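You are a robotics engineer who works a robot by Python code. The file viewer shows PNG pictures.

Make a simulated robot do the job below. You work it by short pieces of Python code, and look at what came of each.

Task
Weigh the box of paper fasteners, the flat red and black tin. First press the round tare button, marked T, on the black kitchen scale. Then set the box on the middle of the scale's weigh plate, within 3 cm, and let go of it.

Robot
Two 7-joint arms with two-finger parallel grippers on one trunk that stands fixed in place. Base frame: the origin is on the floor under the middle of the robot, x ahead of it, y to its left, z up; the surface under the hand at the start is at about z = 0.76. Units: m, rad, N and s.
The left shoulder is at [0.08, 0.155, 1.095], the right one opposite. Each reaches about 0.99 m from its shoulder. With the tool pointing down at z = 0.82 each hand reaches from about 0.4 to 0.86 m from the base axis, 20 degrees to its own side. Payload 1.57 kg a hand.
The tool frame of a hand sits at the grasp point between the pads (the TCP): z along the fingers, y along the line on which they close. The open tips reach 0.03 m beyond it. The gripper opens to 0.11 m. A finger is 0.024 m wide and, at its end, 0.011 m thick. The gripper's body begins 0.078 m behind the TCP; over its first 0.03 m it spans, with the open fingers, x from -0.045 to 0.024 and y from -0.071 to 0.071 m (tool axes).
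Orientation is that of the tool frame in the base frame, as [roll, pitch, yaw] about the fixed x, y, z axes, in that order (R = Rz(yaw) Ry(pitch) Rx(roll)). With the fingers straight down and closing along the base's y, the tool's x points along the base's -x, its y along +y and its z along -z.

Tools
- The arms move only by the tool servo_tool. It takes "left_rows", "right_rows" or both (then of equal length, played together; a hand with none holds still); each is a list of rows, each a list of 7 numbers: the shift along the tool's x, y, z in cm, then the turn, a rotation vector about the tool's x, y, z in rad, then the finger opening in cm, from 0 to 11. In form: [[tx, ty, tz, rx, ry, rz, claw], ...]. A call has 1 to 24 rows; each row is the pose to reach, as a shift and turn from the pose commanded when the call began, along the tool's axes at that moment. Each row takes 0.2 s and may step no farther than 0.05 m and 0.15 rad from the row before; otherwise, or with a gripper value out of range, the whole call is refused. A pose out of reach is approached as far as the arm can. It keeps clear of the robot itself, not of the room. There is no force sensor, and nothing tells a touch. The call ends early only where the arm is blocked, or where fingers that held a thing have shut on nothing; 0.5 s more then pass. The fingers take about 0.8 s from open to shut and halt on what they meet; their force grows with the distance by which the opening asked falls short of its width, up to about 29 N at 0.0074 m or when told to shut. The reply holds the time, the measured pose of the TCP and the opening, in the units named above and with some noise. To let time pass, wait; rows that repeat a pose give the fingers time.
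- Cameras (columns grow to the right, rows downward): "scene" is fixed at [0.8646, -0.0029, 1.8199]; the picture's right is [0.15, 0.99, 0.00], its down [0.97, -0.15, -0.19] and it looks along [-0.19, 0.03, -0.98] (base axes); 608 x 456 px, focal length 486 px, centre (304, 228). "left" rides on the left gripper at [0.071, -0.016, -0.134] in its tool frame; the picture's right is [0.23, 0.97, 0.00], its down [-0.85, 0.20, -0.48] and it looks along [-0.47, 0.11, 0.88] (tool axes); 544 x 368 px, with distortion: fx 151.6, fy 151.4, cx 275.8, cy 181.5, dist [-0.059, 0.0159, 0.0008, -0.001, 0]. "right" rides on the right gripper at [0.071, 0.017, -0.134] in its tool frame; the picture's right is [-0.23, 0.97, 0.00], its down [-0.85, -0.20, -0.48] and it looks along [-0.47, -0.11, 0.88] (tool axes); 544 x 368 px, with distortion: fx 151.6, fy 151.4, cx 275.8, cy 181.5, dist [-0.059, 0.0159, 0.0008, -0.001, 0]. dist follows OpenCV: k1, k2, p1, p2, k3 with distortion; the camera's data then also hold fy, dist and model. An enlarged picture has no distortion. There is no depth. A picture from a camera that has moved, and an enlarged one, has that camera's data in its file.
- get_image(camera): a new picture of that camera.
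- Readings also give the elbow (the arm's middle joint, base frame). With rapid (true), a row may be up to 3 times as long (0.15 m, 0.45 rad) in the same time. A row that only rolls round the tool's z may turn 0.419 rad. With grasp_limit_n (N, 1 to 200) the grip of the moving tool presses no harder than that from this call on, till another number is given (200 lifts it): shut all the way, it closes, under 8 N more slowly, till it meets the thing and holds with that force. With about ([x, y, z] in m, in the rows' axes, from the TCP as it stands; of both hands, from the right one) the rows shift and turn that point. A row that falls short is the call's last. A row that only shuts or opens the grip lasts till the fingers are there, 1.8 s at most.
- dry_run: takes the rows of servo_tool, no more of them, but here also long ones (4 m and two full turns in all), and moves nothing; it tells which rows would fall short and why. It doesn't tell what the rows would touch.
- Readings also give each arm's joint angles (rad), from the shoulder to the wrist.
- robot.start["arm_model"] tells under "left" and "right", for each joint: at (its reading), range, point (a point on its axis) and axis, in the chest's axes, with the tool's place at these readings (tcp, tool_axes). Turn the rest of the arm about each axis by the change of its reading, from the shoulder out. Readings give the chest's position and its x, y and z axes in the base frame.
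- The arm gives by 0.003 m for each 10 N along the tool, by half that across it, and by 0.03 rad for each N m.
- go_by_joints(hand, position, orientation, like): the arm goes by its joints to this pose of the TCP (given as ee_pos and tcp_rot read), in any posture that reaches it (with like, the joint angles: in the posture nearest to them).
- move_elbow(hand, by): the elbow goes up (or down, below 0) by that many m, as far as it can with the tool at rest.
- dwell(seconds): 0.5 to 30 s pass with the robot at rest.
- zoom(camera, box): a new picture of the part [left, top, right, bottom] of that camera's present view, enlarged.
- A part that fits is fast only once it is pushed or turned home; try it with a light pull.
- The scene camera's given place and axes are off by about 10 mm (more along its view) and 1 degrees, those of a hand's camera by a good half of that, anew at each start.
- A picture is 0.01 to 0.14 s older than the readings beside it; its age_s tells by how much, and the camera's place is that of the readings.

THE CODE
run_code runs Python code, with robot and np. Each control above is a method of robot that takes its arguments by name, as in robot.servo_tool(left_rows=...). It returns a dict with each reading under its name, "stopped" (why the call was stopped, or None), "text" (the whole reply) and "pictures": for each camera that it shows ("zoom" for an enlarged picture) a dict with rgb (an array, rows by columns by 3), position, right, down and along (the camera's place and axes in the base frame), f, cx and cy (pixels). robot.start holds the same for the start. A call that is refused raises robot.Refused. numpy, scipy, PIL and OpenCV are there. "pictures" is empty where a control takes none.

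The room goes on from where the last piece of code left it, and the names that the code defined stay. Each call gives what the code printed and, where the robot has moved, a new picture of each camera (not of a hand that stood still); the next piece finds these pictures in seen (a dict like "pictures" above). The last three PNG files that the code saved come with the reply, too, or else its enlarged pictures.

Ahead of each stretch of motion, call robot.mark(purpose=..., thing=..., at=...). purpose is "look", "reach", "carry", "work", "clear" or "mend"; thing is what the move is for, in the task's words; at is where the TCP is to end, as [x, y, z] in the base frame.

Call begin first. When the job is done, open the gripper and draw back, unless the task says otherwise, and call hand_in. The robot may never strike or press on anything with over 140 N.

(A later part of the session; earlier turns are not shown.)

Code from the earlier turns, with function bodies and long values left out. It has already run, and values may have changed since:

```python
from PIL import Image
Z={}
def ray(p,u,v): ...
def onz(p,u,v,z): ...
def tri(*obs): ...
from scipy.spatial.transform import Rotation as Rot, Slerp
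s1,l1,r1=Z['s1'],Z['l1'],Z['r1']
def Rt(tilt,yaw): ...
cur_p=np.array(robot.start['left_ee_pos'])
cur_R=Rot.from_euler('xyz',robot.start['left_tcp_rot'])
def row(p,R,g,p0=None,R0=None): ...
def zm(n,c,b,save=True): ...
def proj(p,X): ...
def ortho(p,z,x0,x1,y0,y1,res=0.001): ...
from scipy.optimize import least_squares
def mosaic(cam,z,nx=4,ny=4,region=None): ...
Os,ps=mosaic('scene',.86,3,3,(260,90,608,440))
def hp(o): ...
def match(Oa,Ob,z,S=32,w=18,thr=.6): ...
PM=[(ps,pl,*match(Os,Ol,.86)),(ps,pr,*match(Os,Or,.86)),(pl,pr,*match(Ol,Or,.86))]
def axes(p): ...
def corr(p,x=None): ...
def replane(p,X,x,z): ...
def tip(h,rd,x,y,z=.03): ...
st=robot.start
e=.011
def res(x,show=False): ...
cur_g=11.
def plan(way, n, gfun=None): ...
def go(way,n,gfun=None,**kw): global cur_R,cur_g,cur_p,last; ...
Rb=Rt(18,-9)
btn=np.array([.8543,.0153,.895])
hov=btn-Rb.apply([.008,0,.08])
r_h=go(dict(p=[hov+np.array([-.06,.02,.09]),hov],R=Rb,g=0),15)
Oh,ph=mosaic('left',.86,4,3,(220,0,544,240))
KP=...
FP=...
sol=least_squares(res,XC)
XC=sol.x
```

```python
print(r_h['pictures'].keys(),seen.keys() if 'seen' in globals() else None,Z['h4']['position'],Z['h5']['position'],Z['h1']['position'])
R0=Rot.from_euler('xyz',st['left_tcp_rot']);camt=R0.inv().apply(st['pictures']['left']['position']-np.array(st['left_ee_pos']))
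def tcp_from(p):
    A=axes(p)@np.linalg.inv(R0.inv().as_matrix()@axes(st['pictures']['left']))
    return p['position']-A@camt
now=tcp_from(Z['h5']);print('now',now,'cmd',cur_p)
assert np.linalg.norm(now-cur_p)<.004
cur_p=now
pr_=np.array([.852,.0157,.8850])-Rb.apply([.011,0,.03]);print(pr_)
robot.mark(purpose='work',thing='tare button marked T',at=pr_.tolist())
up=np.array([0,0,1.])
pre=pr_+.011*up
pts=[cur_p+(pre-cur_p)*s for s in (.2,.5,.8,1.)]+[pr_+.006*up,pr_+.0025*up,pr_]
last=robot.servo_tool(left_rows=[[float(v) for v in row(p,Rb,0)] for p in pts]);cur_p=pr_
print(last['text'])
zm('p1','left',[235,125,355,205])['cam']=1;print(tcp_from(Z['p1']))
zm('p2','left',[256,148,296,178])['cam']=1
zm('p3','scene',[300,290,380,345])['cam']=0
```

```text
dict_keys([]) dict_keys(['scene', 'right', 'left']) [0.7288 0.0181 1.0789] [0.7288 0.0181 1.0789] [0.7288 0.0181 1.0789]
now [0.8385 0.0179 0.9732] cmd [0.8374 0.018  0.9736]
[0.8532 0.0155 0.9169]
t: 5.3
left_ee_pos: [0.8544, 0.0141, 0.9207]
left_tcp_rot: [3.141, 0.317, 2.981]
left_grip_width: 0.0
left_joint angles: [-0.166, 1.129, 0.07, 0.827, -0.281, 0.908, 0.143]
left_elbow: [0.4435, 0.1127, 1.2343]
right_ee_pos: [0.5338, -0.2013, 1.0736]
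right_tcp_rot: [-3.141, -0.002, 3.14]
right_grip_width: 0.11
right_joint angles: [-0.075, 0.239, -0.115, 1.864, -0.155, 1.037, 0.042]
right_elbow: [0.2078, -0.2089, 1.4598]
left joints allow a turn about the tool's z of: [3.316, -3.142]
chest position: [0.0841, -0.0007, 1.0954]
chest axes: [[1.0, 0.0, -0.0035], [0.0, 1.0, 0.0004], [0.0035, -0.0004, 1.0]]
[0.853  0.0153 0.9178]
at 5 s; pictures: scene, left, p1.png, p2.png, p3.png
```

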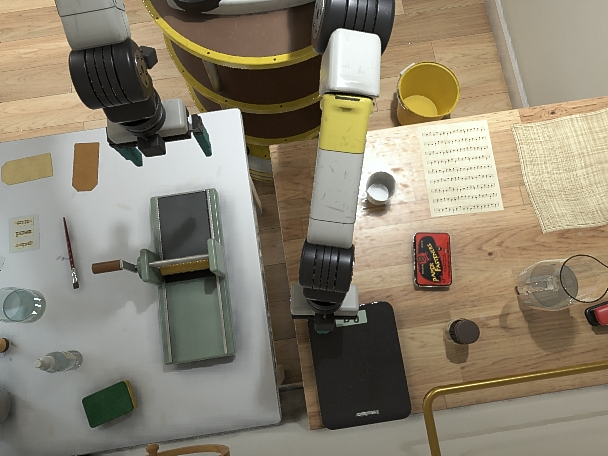

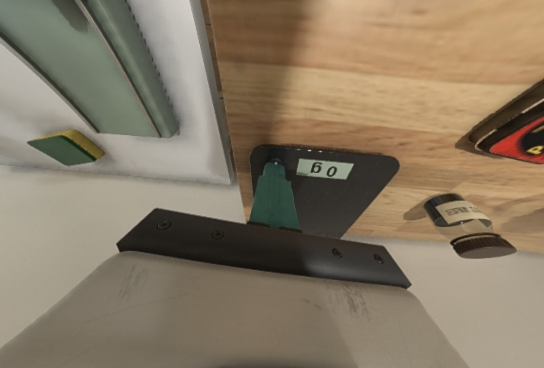

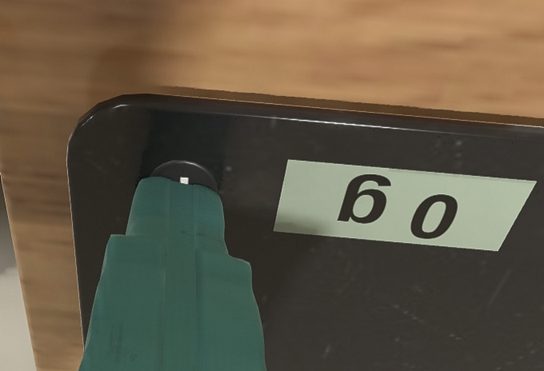

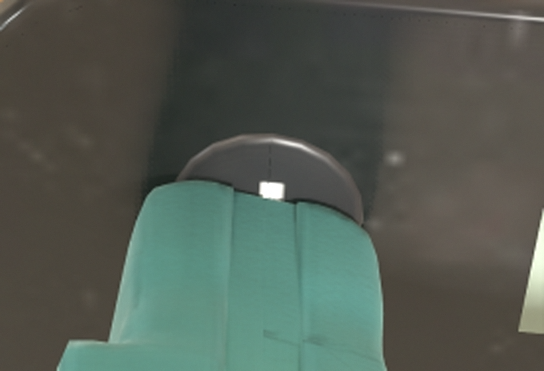

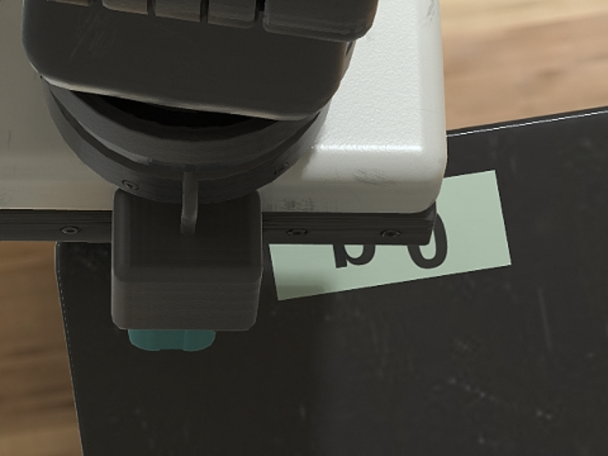

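```python
h4,p2=corr(Z['h4']),corr(Z['p2'])
for a,b in (((349,178),(395,157)),((430,297),(518,332))):
    print(onz(h4,*a,.887),onz(p2,*b,.887))
print('T base before',onz(h4,272,202,.890),'rim',onz(h4,270,170,.890),'foot',onz(h4,270,156,.887))
for z in (.890,.889,.888,.887): print(z,onz(p2,272,182,z),onz(p2,270,134,z))
print([tcp_from(robot.zoom(camera='left',box=[256,148,296,178])['pictures']['zoom']) for i in range(3)])
a=np.clip((Z['p2']['rgb']/255.)**.7*1.6,0,1);Image.fromarray((a*255).astype(np.uint8)).resize((1088,742),Image.BICUBIC).save('e.png')
```

```text
[0.847  0.0264 0.887 ] [0.845  0.0265 0.887 ]
[0.8665 0.0405 0.887 ] [0.8645 0.0403 0.887 ]
T base before [0.8501 0.0157 0.89  ] rim [0.8449 0.0151 0.89  ] foot [0.8445 0.0149 0.887 ]
0.89 [0.8466 0.016  0.89  ] [0.8414 0.0155 0.89  ]
0.889 [0.8474 0.016  0.889 ] [0.8422 0.0155 0.889 ]
0.888 [0.8482 0.0159 0.888 ] [0.8429 0.0155 0.888 ]
0.887 [0.849  0.0159 0.887 ] [0.8437 0.0155 0.887 ]
[array([0.853 , 0.0153, 0.9178]), array([0.853 , 0.0153, 0.9178]), array([0.853 , 0.0153, 0.9178])]
at 5 s; pictures: e.png
```

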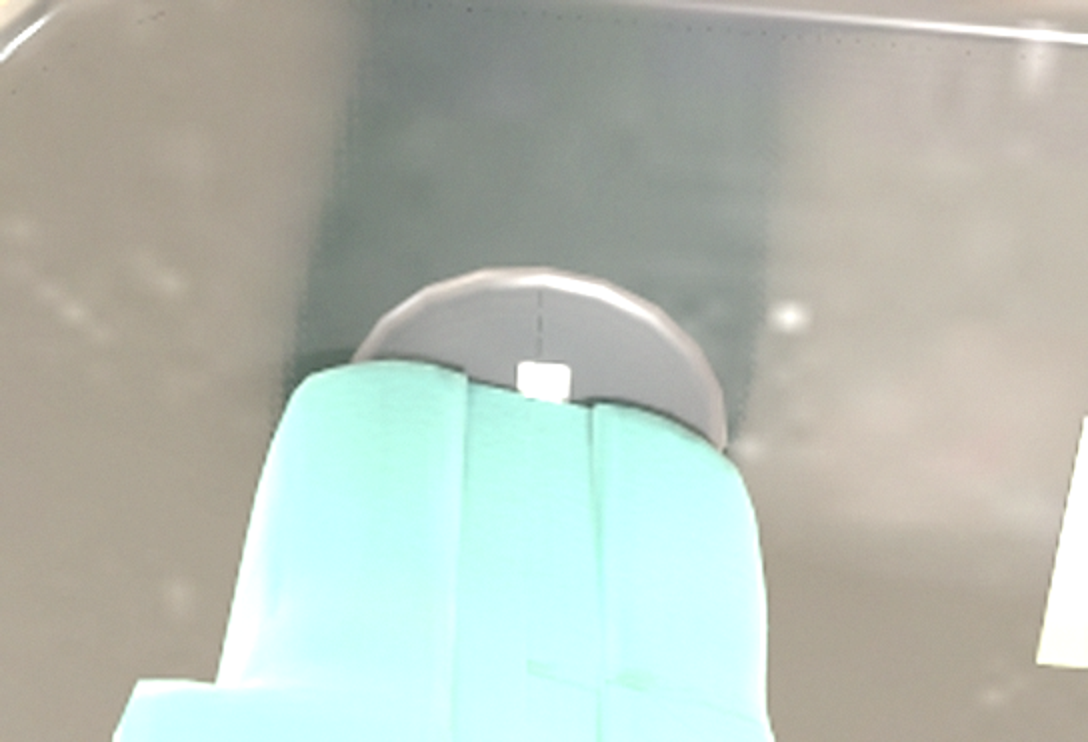

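```python
D=[onz(corr(Z['h1']),u,v,.887) for u,v in ((349,142),(524,156),(502,213),(340,198))]+[onz(h4,349,178,.887)]
def f(d):
    q=corr(Z['p1']);q['position']=q['position']+d;q2=corr(Z['p2']);q2['position']=q2['position']+d
    return np.r_[(proj(q,np.array(D[:4]))-np.array([(288,159.5),(537,181),(498.5,251),(273,230.5)])).ravel(),(proj(q2,D[4])-(395,157))/2]
s=least_squares(f,np.zeros(3));print(s.x,s.fun,'tcp',tcp_from(Z['p1'])+s.x,'cmd',cur_p)
T=np.array([onz(corr(Z['tin']),u,v,.8915) for u,v in [(199,70),(398,71),(416,377),(208,376)]]);print(T,T.mean(0))
ax=(T[2]+T[3]-T[0]-T[1])/2;print(np.degrees(np.arctan2(ax[1],ax[0])),np.linalg.norm(ax),np.linalg.norm(T[1]-T[0]))
S=np.array([onz(corr(Z['scale']),u,v,.887) for u,v in [(126,68),(385,30),(450,388),(176,428)]]);print(S,S.mean(0))
print('cup',tri((corr(s1),189,182),(corr(r1),304,79)))
sc=dict(st['pictures']['scene'],cam=0)
print('bottle',tri((corr(sc),465,332),(corr(r1),319,330),(corr(Z['h2']),516,272)))
for z in (.9,1.0,1.1,1.2,1.3): print('rail',onz(corr(sc),430,395,z),proj(corr(dict(seen['left'],cam=1)),onz(corr(sc),430,395,z)))
```

```text
[-0.     -0.0003  0.0023] [ 0.2449 -0.3977 -0.0789 -1.3337 -0.1454  0.6106  0.3934 -0.1036 -0.2873
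  0.9427] tcp [0.853  0.015  0.9201] cmd [0.8532 0.0155 0.9169]
[[0.7064 0.2236 0.8915]
 [0.7173 0.2922 0.8915]
 [0.8229 0.2757 0.8915]
 [0.8119 0.2057 0.8915]] [0.7646 0.2493 0.8915]
-9.26300656956956 0.1069034169508736 0.06942686500849335
[[ 0.83   -0.0128  0.887 ]
 [ 0.8311  0.1552  0.887 ]
 [ 1.0501  0.1539  0.887 ]
 [ 1.0483 -0.0152  0.887 ]] [0.9399 0.0703 0.887 ]
cup (array([0.6098, 0.1725, 0.9222]), [0.0003, 0.0003])
bottle (array([0.909 , 0.2668, 0.9441]), [0.0016, 0.0035, 0.0019])
rail [1.0135 0.1903 0.9   ] [363.9526 244.7938]
rail [0.9982 0.1693 1.    ] [377.1566 312.8283]
rail [0.983  0.1483 1.1   ] [439.4358 536.0776]
rail [0.9677 0.1272 1.2   ] [ 38655.6492 137785.5549]
rail [0.9525 0.1062 1.3   ] [ -9613.9093 -63369.0034]
at 5 s; pictures: none, as the robot has not moved
```

```python
Rg=Rt(35,-9.3);tc=T.mean(0);u=ax/np.linalg.norm(ax);v=np.cross(up,u)
G=tc-.009*u;G[2]=.904
way=dict(p=[cur_p+[-.005,0,.10],G+[-.02,-.005,.11],G+[-.008,.002,.07],G],R=Rg,g=10,rs=.85)
gf=lambda s:float(10*np.clip((s-.14)/.45,0,1))
rows,P=plan(way,15,gf)
ok=True
for (p,R),r in zip(P,rows):
    low=p+R.apply([.012,0,.03]);lat=(low-tc)@v;print(p,round(low[2],3),round(lat,4),round(r[6],1))
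    if -.11<lat<-.008 and low[2]<.905: ok=False
print(robot.dry_run(left_rows=rows)['text'],ok)
assert ok
robot.mark(purpose='reach',thing='box of paper fasteners',at=G.tolist())
go(way,15,gf)
zm('g1','left',[150,70,400,260])['cam']=1;zm('g2','scene',[370,200,490,310])['cam']=0;zm('g3','scene',[305,300,375,345])['cam']=0
```

```text
[0.8524 0.0162 0.9255] 0.893 -0.216 0.0
[0.8498 0.0201 0.9389] 0.907 -0.2125 0.0
[0.8441 0.0303 0.9543] 0.922 -0.2033 1.3
[0.8352 0.0474 0.9686] 0.936 -0.1879 2.8
[0.8239 0.0701 0.98  ] 0.948 -0.1673 4.3
[0.811  0.0968 0.9881] 0.956 -0.1431 5.8
[0.7975 0.1259 0.9927] 0.961 -0.1165 7.3
[0.784  0.156  0.9935] 0.961 -0.089 8.7
[0.7713 0.1857 0.9901] 0.958 -0.0617 10.0
[0.7607 0.2131 0.9815] 0.95 -0.0363 10.0
[0.7537 0.2351 0.9662] 0.935 -0.0158 10.0
[0.7518 0.2471 0.9457] 0.914 -0.0043 10.0
[0.7531 0.2506 0.9267] 0.895 -0.0006 10.0
[0.7547 0.2509 0.9126] 0.881 0.0 10.0
[0.7557 0.2508 0.904 ] 0.873 -0.0 10.0
every row is in reach True
stopped None cmd [0.7557 0.2508 0.904 ] meas [0.7535, 0.2506, 0.9064] [-3.139, 0.613, 2.981] 0.1003 t 9.5
at 9 s; pictures: scene, left, g1.png, g2.png, g3.png
```

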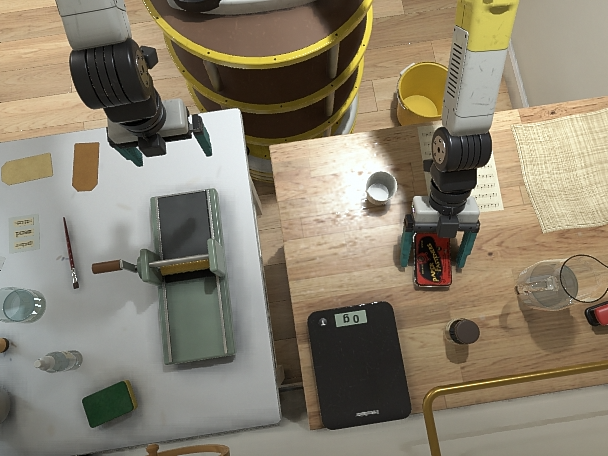

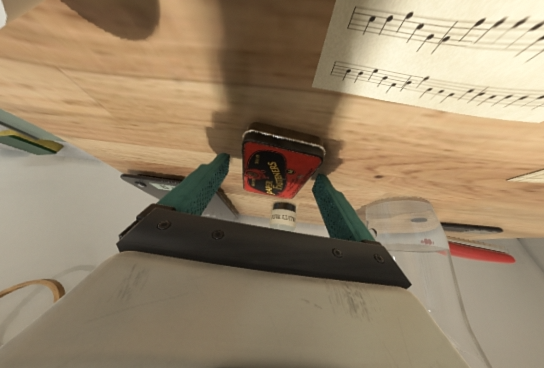

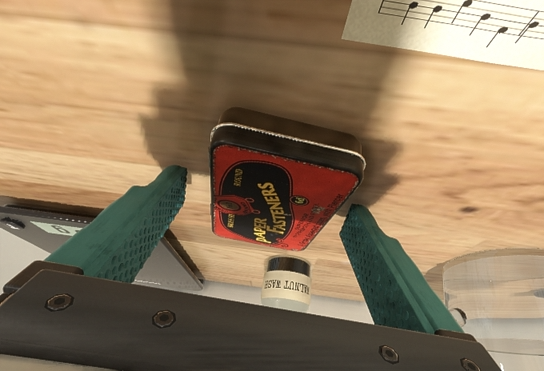

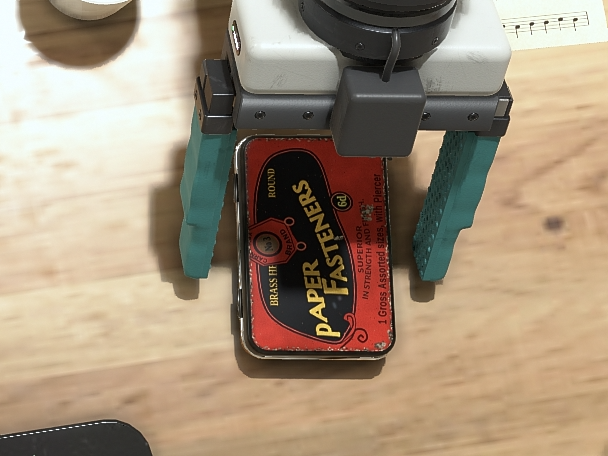

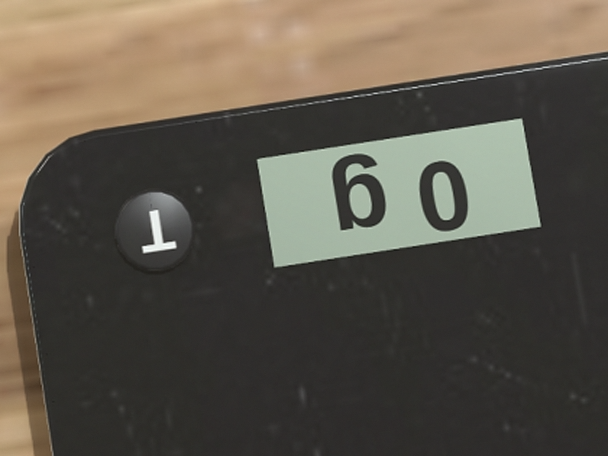

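```python
last=robot.servo_tool(left_rows=[[0,0,0,0,0,0,0]],grasp_limit_n=22);cur_g=0.
print(last['stopped'],last['left_ee_pos'],last['left_grip_width'])
zm('g4','left',[190,100,370,230])['cam']=1;zm('g5','scene',[370,200,490,310])['cam']=0
print(tri((corr(Z['g1']),300,199),(corr(Z['g2']),341,201)),tcp_from(Z['g1']),tcp_from(Z['g4']))
Rp=Rt(35,0);PL=np.array([.949-.009,.0703,.904+.018])
way=dict(p=[cur_p+[0,0,.09],cur_p+[.04,-.09,.085],PL+[-.005,0,.075],PL+[0,0,.006]],R=Rp,g=0,rs=.85)
rows,P=plan(way,16)
for p,R in P: print(p)
print(robot.dry_run(left_rows=rows)['text'])
```

```text
None [0.7532, 0.2509, 0.906] 0.0706
(array([0.746 , 0.2656, 0.891 ]), [0.0002, 0.0002]) [0.7546 0.2503 0.9049] [0.7541 0.251  0.9044]
[0.7558 0.2505 0.9114]
[0.7566 0.249  0.9233]
[0.7593 0.2441 0.9386]
[0.7657 0.2337 0.9546]
[0.7769 0.2177 0.9676]
[0.7923 0.1984 0.9763]
[0.8105 0.1778 0.9813]
[0.8306 0.1572 0.9833]
[0.8516 0.1373 0.9828]
[0.8725 0.1191 0.98  ]
[0.8925 0.1029 0.975 ]
[0.9103 0.0895 0.9675]
[0.9248 0.0793 0.9577]
[0.9344 0.0732 0.9461]
[0.9388 0.0707 0.9353]
[0.94   0.0703 0.928 ]
every row is in reach
at 11 s; pictures: scene, left, g4.png, g5.png
```

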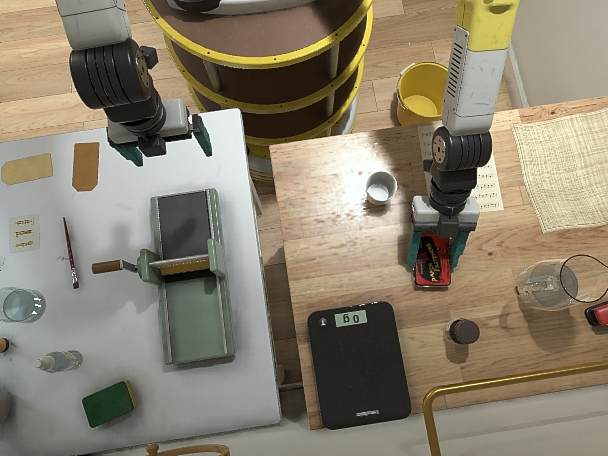

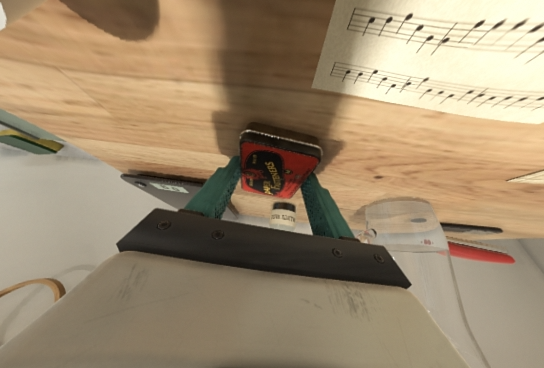

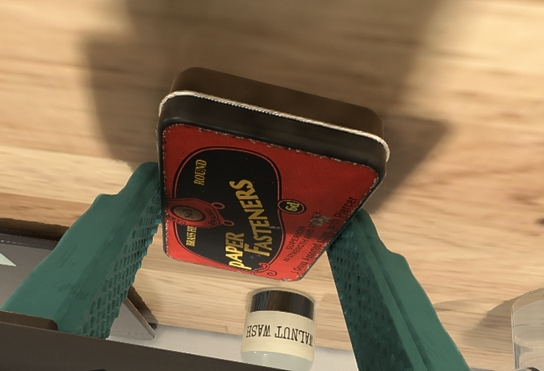

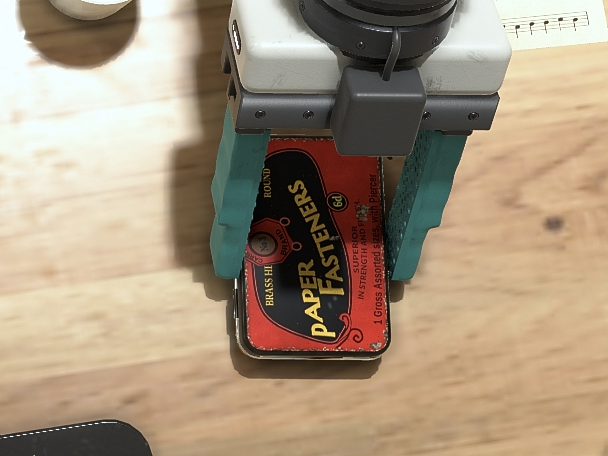

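```python
way=dict(p=[cur_p+[0,0,.08],cur_p+[.04,-.09,.075],PL+[-.003,0,.075],PL+[0,0,.04],PL],R=Rp,g=0,rs=.85)
robot.mark(purpose='carry',thing='box of paper fasteners',at=PL.tolist())
go(way,19)
zm('c1','left',[190,100,370,230])['cam']=1;zm('c2','scene',[290,290,440,440])['cam']=0
```

```text
stopped None cmd [0.94   0.0703 0.922 ] meas [0.9389, 0.0675, 0.9247] [-3.141, 0.613, -3.141] 0.0704 t 15.5
at 16 s; pictures: scene, left, c1.png, c2.png
```

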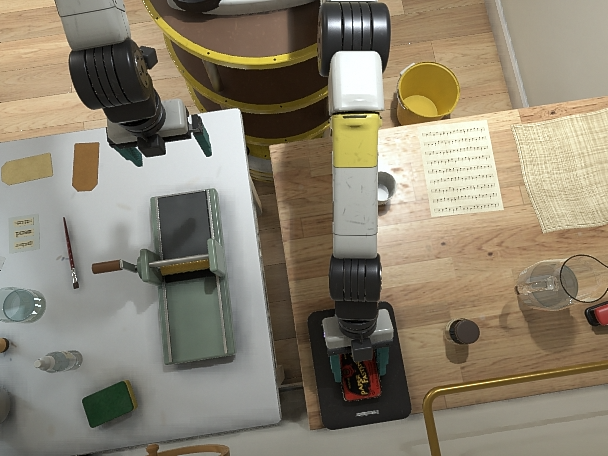

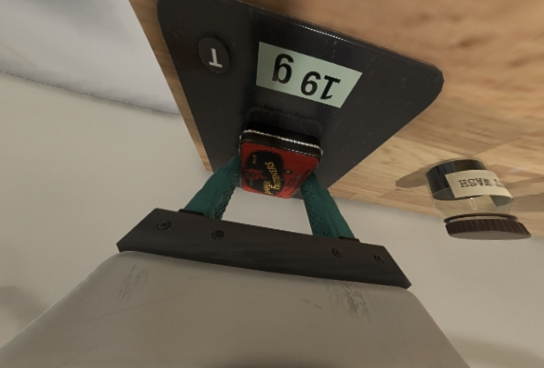

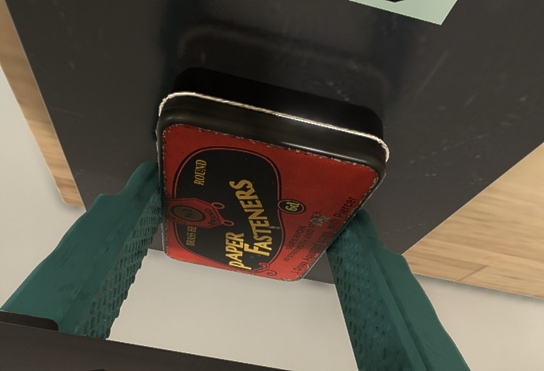

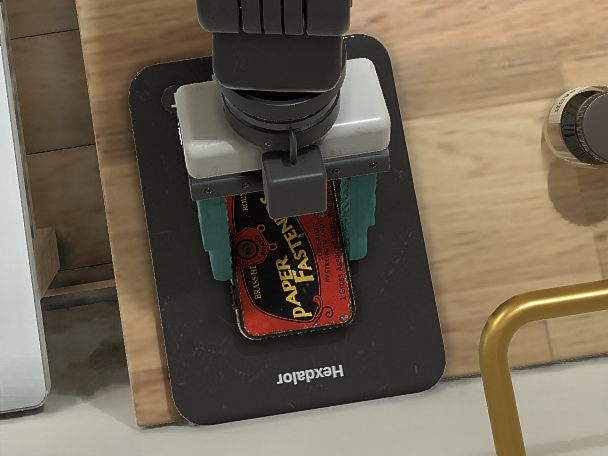

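```python
E=cur_p+np.array([-.16,0,.15])
robot.mark(purpose='clear',thing='box of paper fasteners',at=E.tolist())
last=robot.servo_tool(left_rows=[[0,0,0,0,0,0,10]]);cur_g=10.
print(last['left_grip_width']);assert last['left_grip_width']>.095
go(dict(p=[cur_p+[-.04,0,.07],E],R=Rp,g=10),8)
zm('f1','scene',[290,290,440,440])['cam']=0
```

```text
0.0993
stopped None cmd [0.78   0.0703 1.072 ] meas [0.7752, 0.0674, 1.073] [3.14, 0.613, -3.141] 0.0993 t 18.4
at 18 s; pictures: scene, left, f1.png
```

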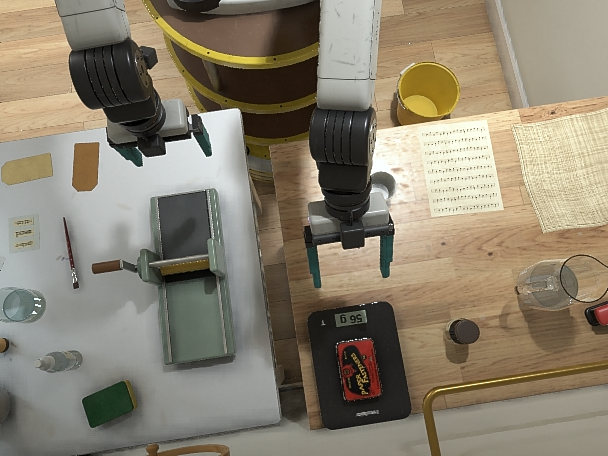

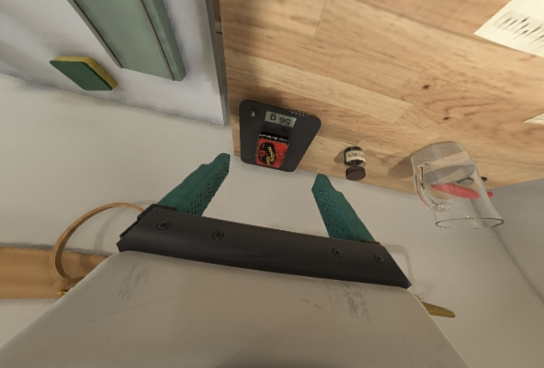

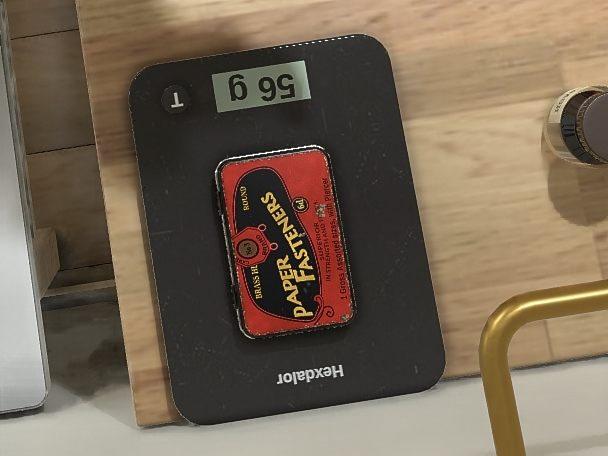

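```python
F=np.array([onz(corr(Z['f1']),a,b,.91) for a,b in [(214,160),(328,144),(357,324),(240,341)]]).mean(0)
print(F,S.mean(0),np.linalg.norm((F-S.mean(0))[:2]))
zm('f2','scene',[290,150,500,440])
```

```text
[0.9482 0.0672 0.91  ] [0.9399 0.0703 0.887 ] 0.00884388192802322
at 18 s; pictures: f2.png
```

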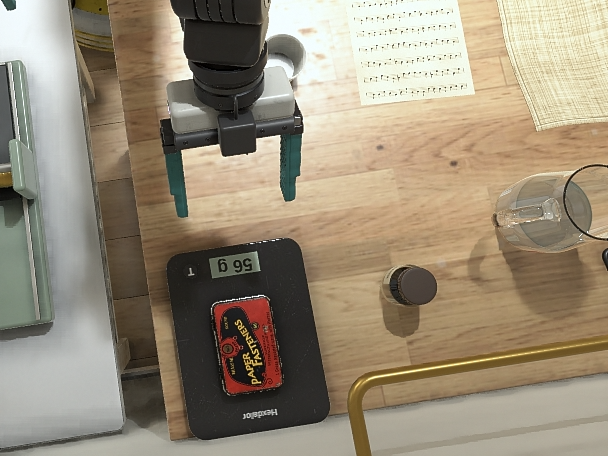

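Request:
hand_in()

```text
Handed in.
```

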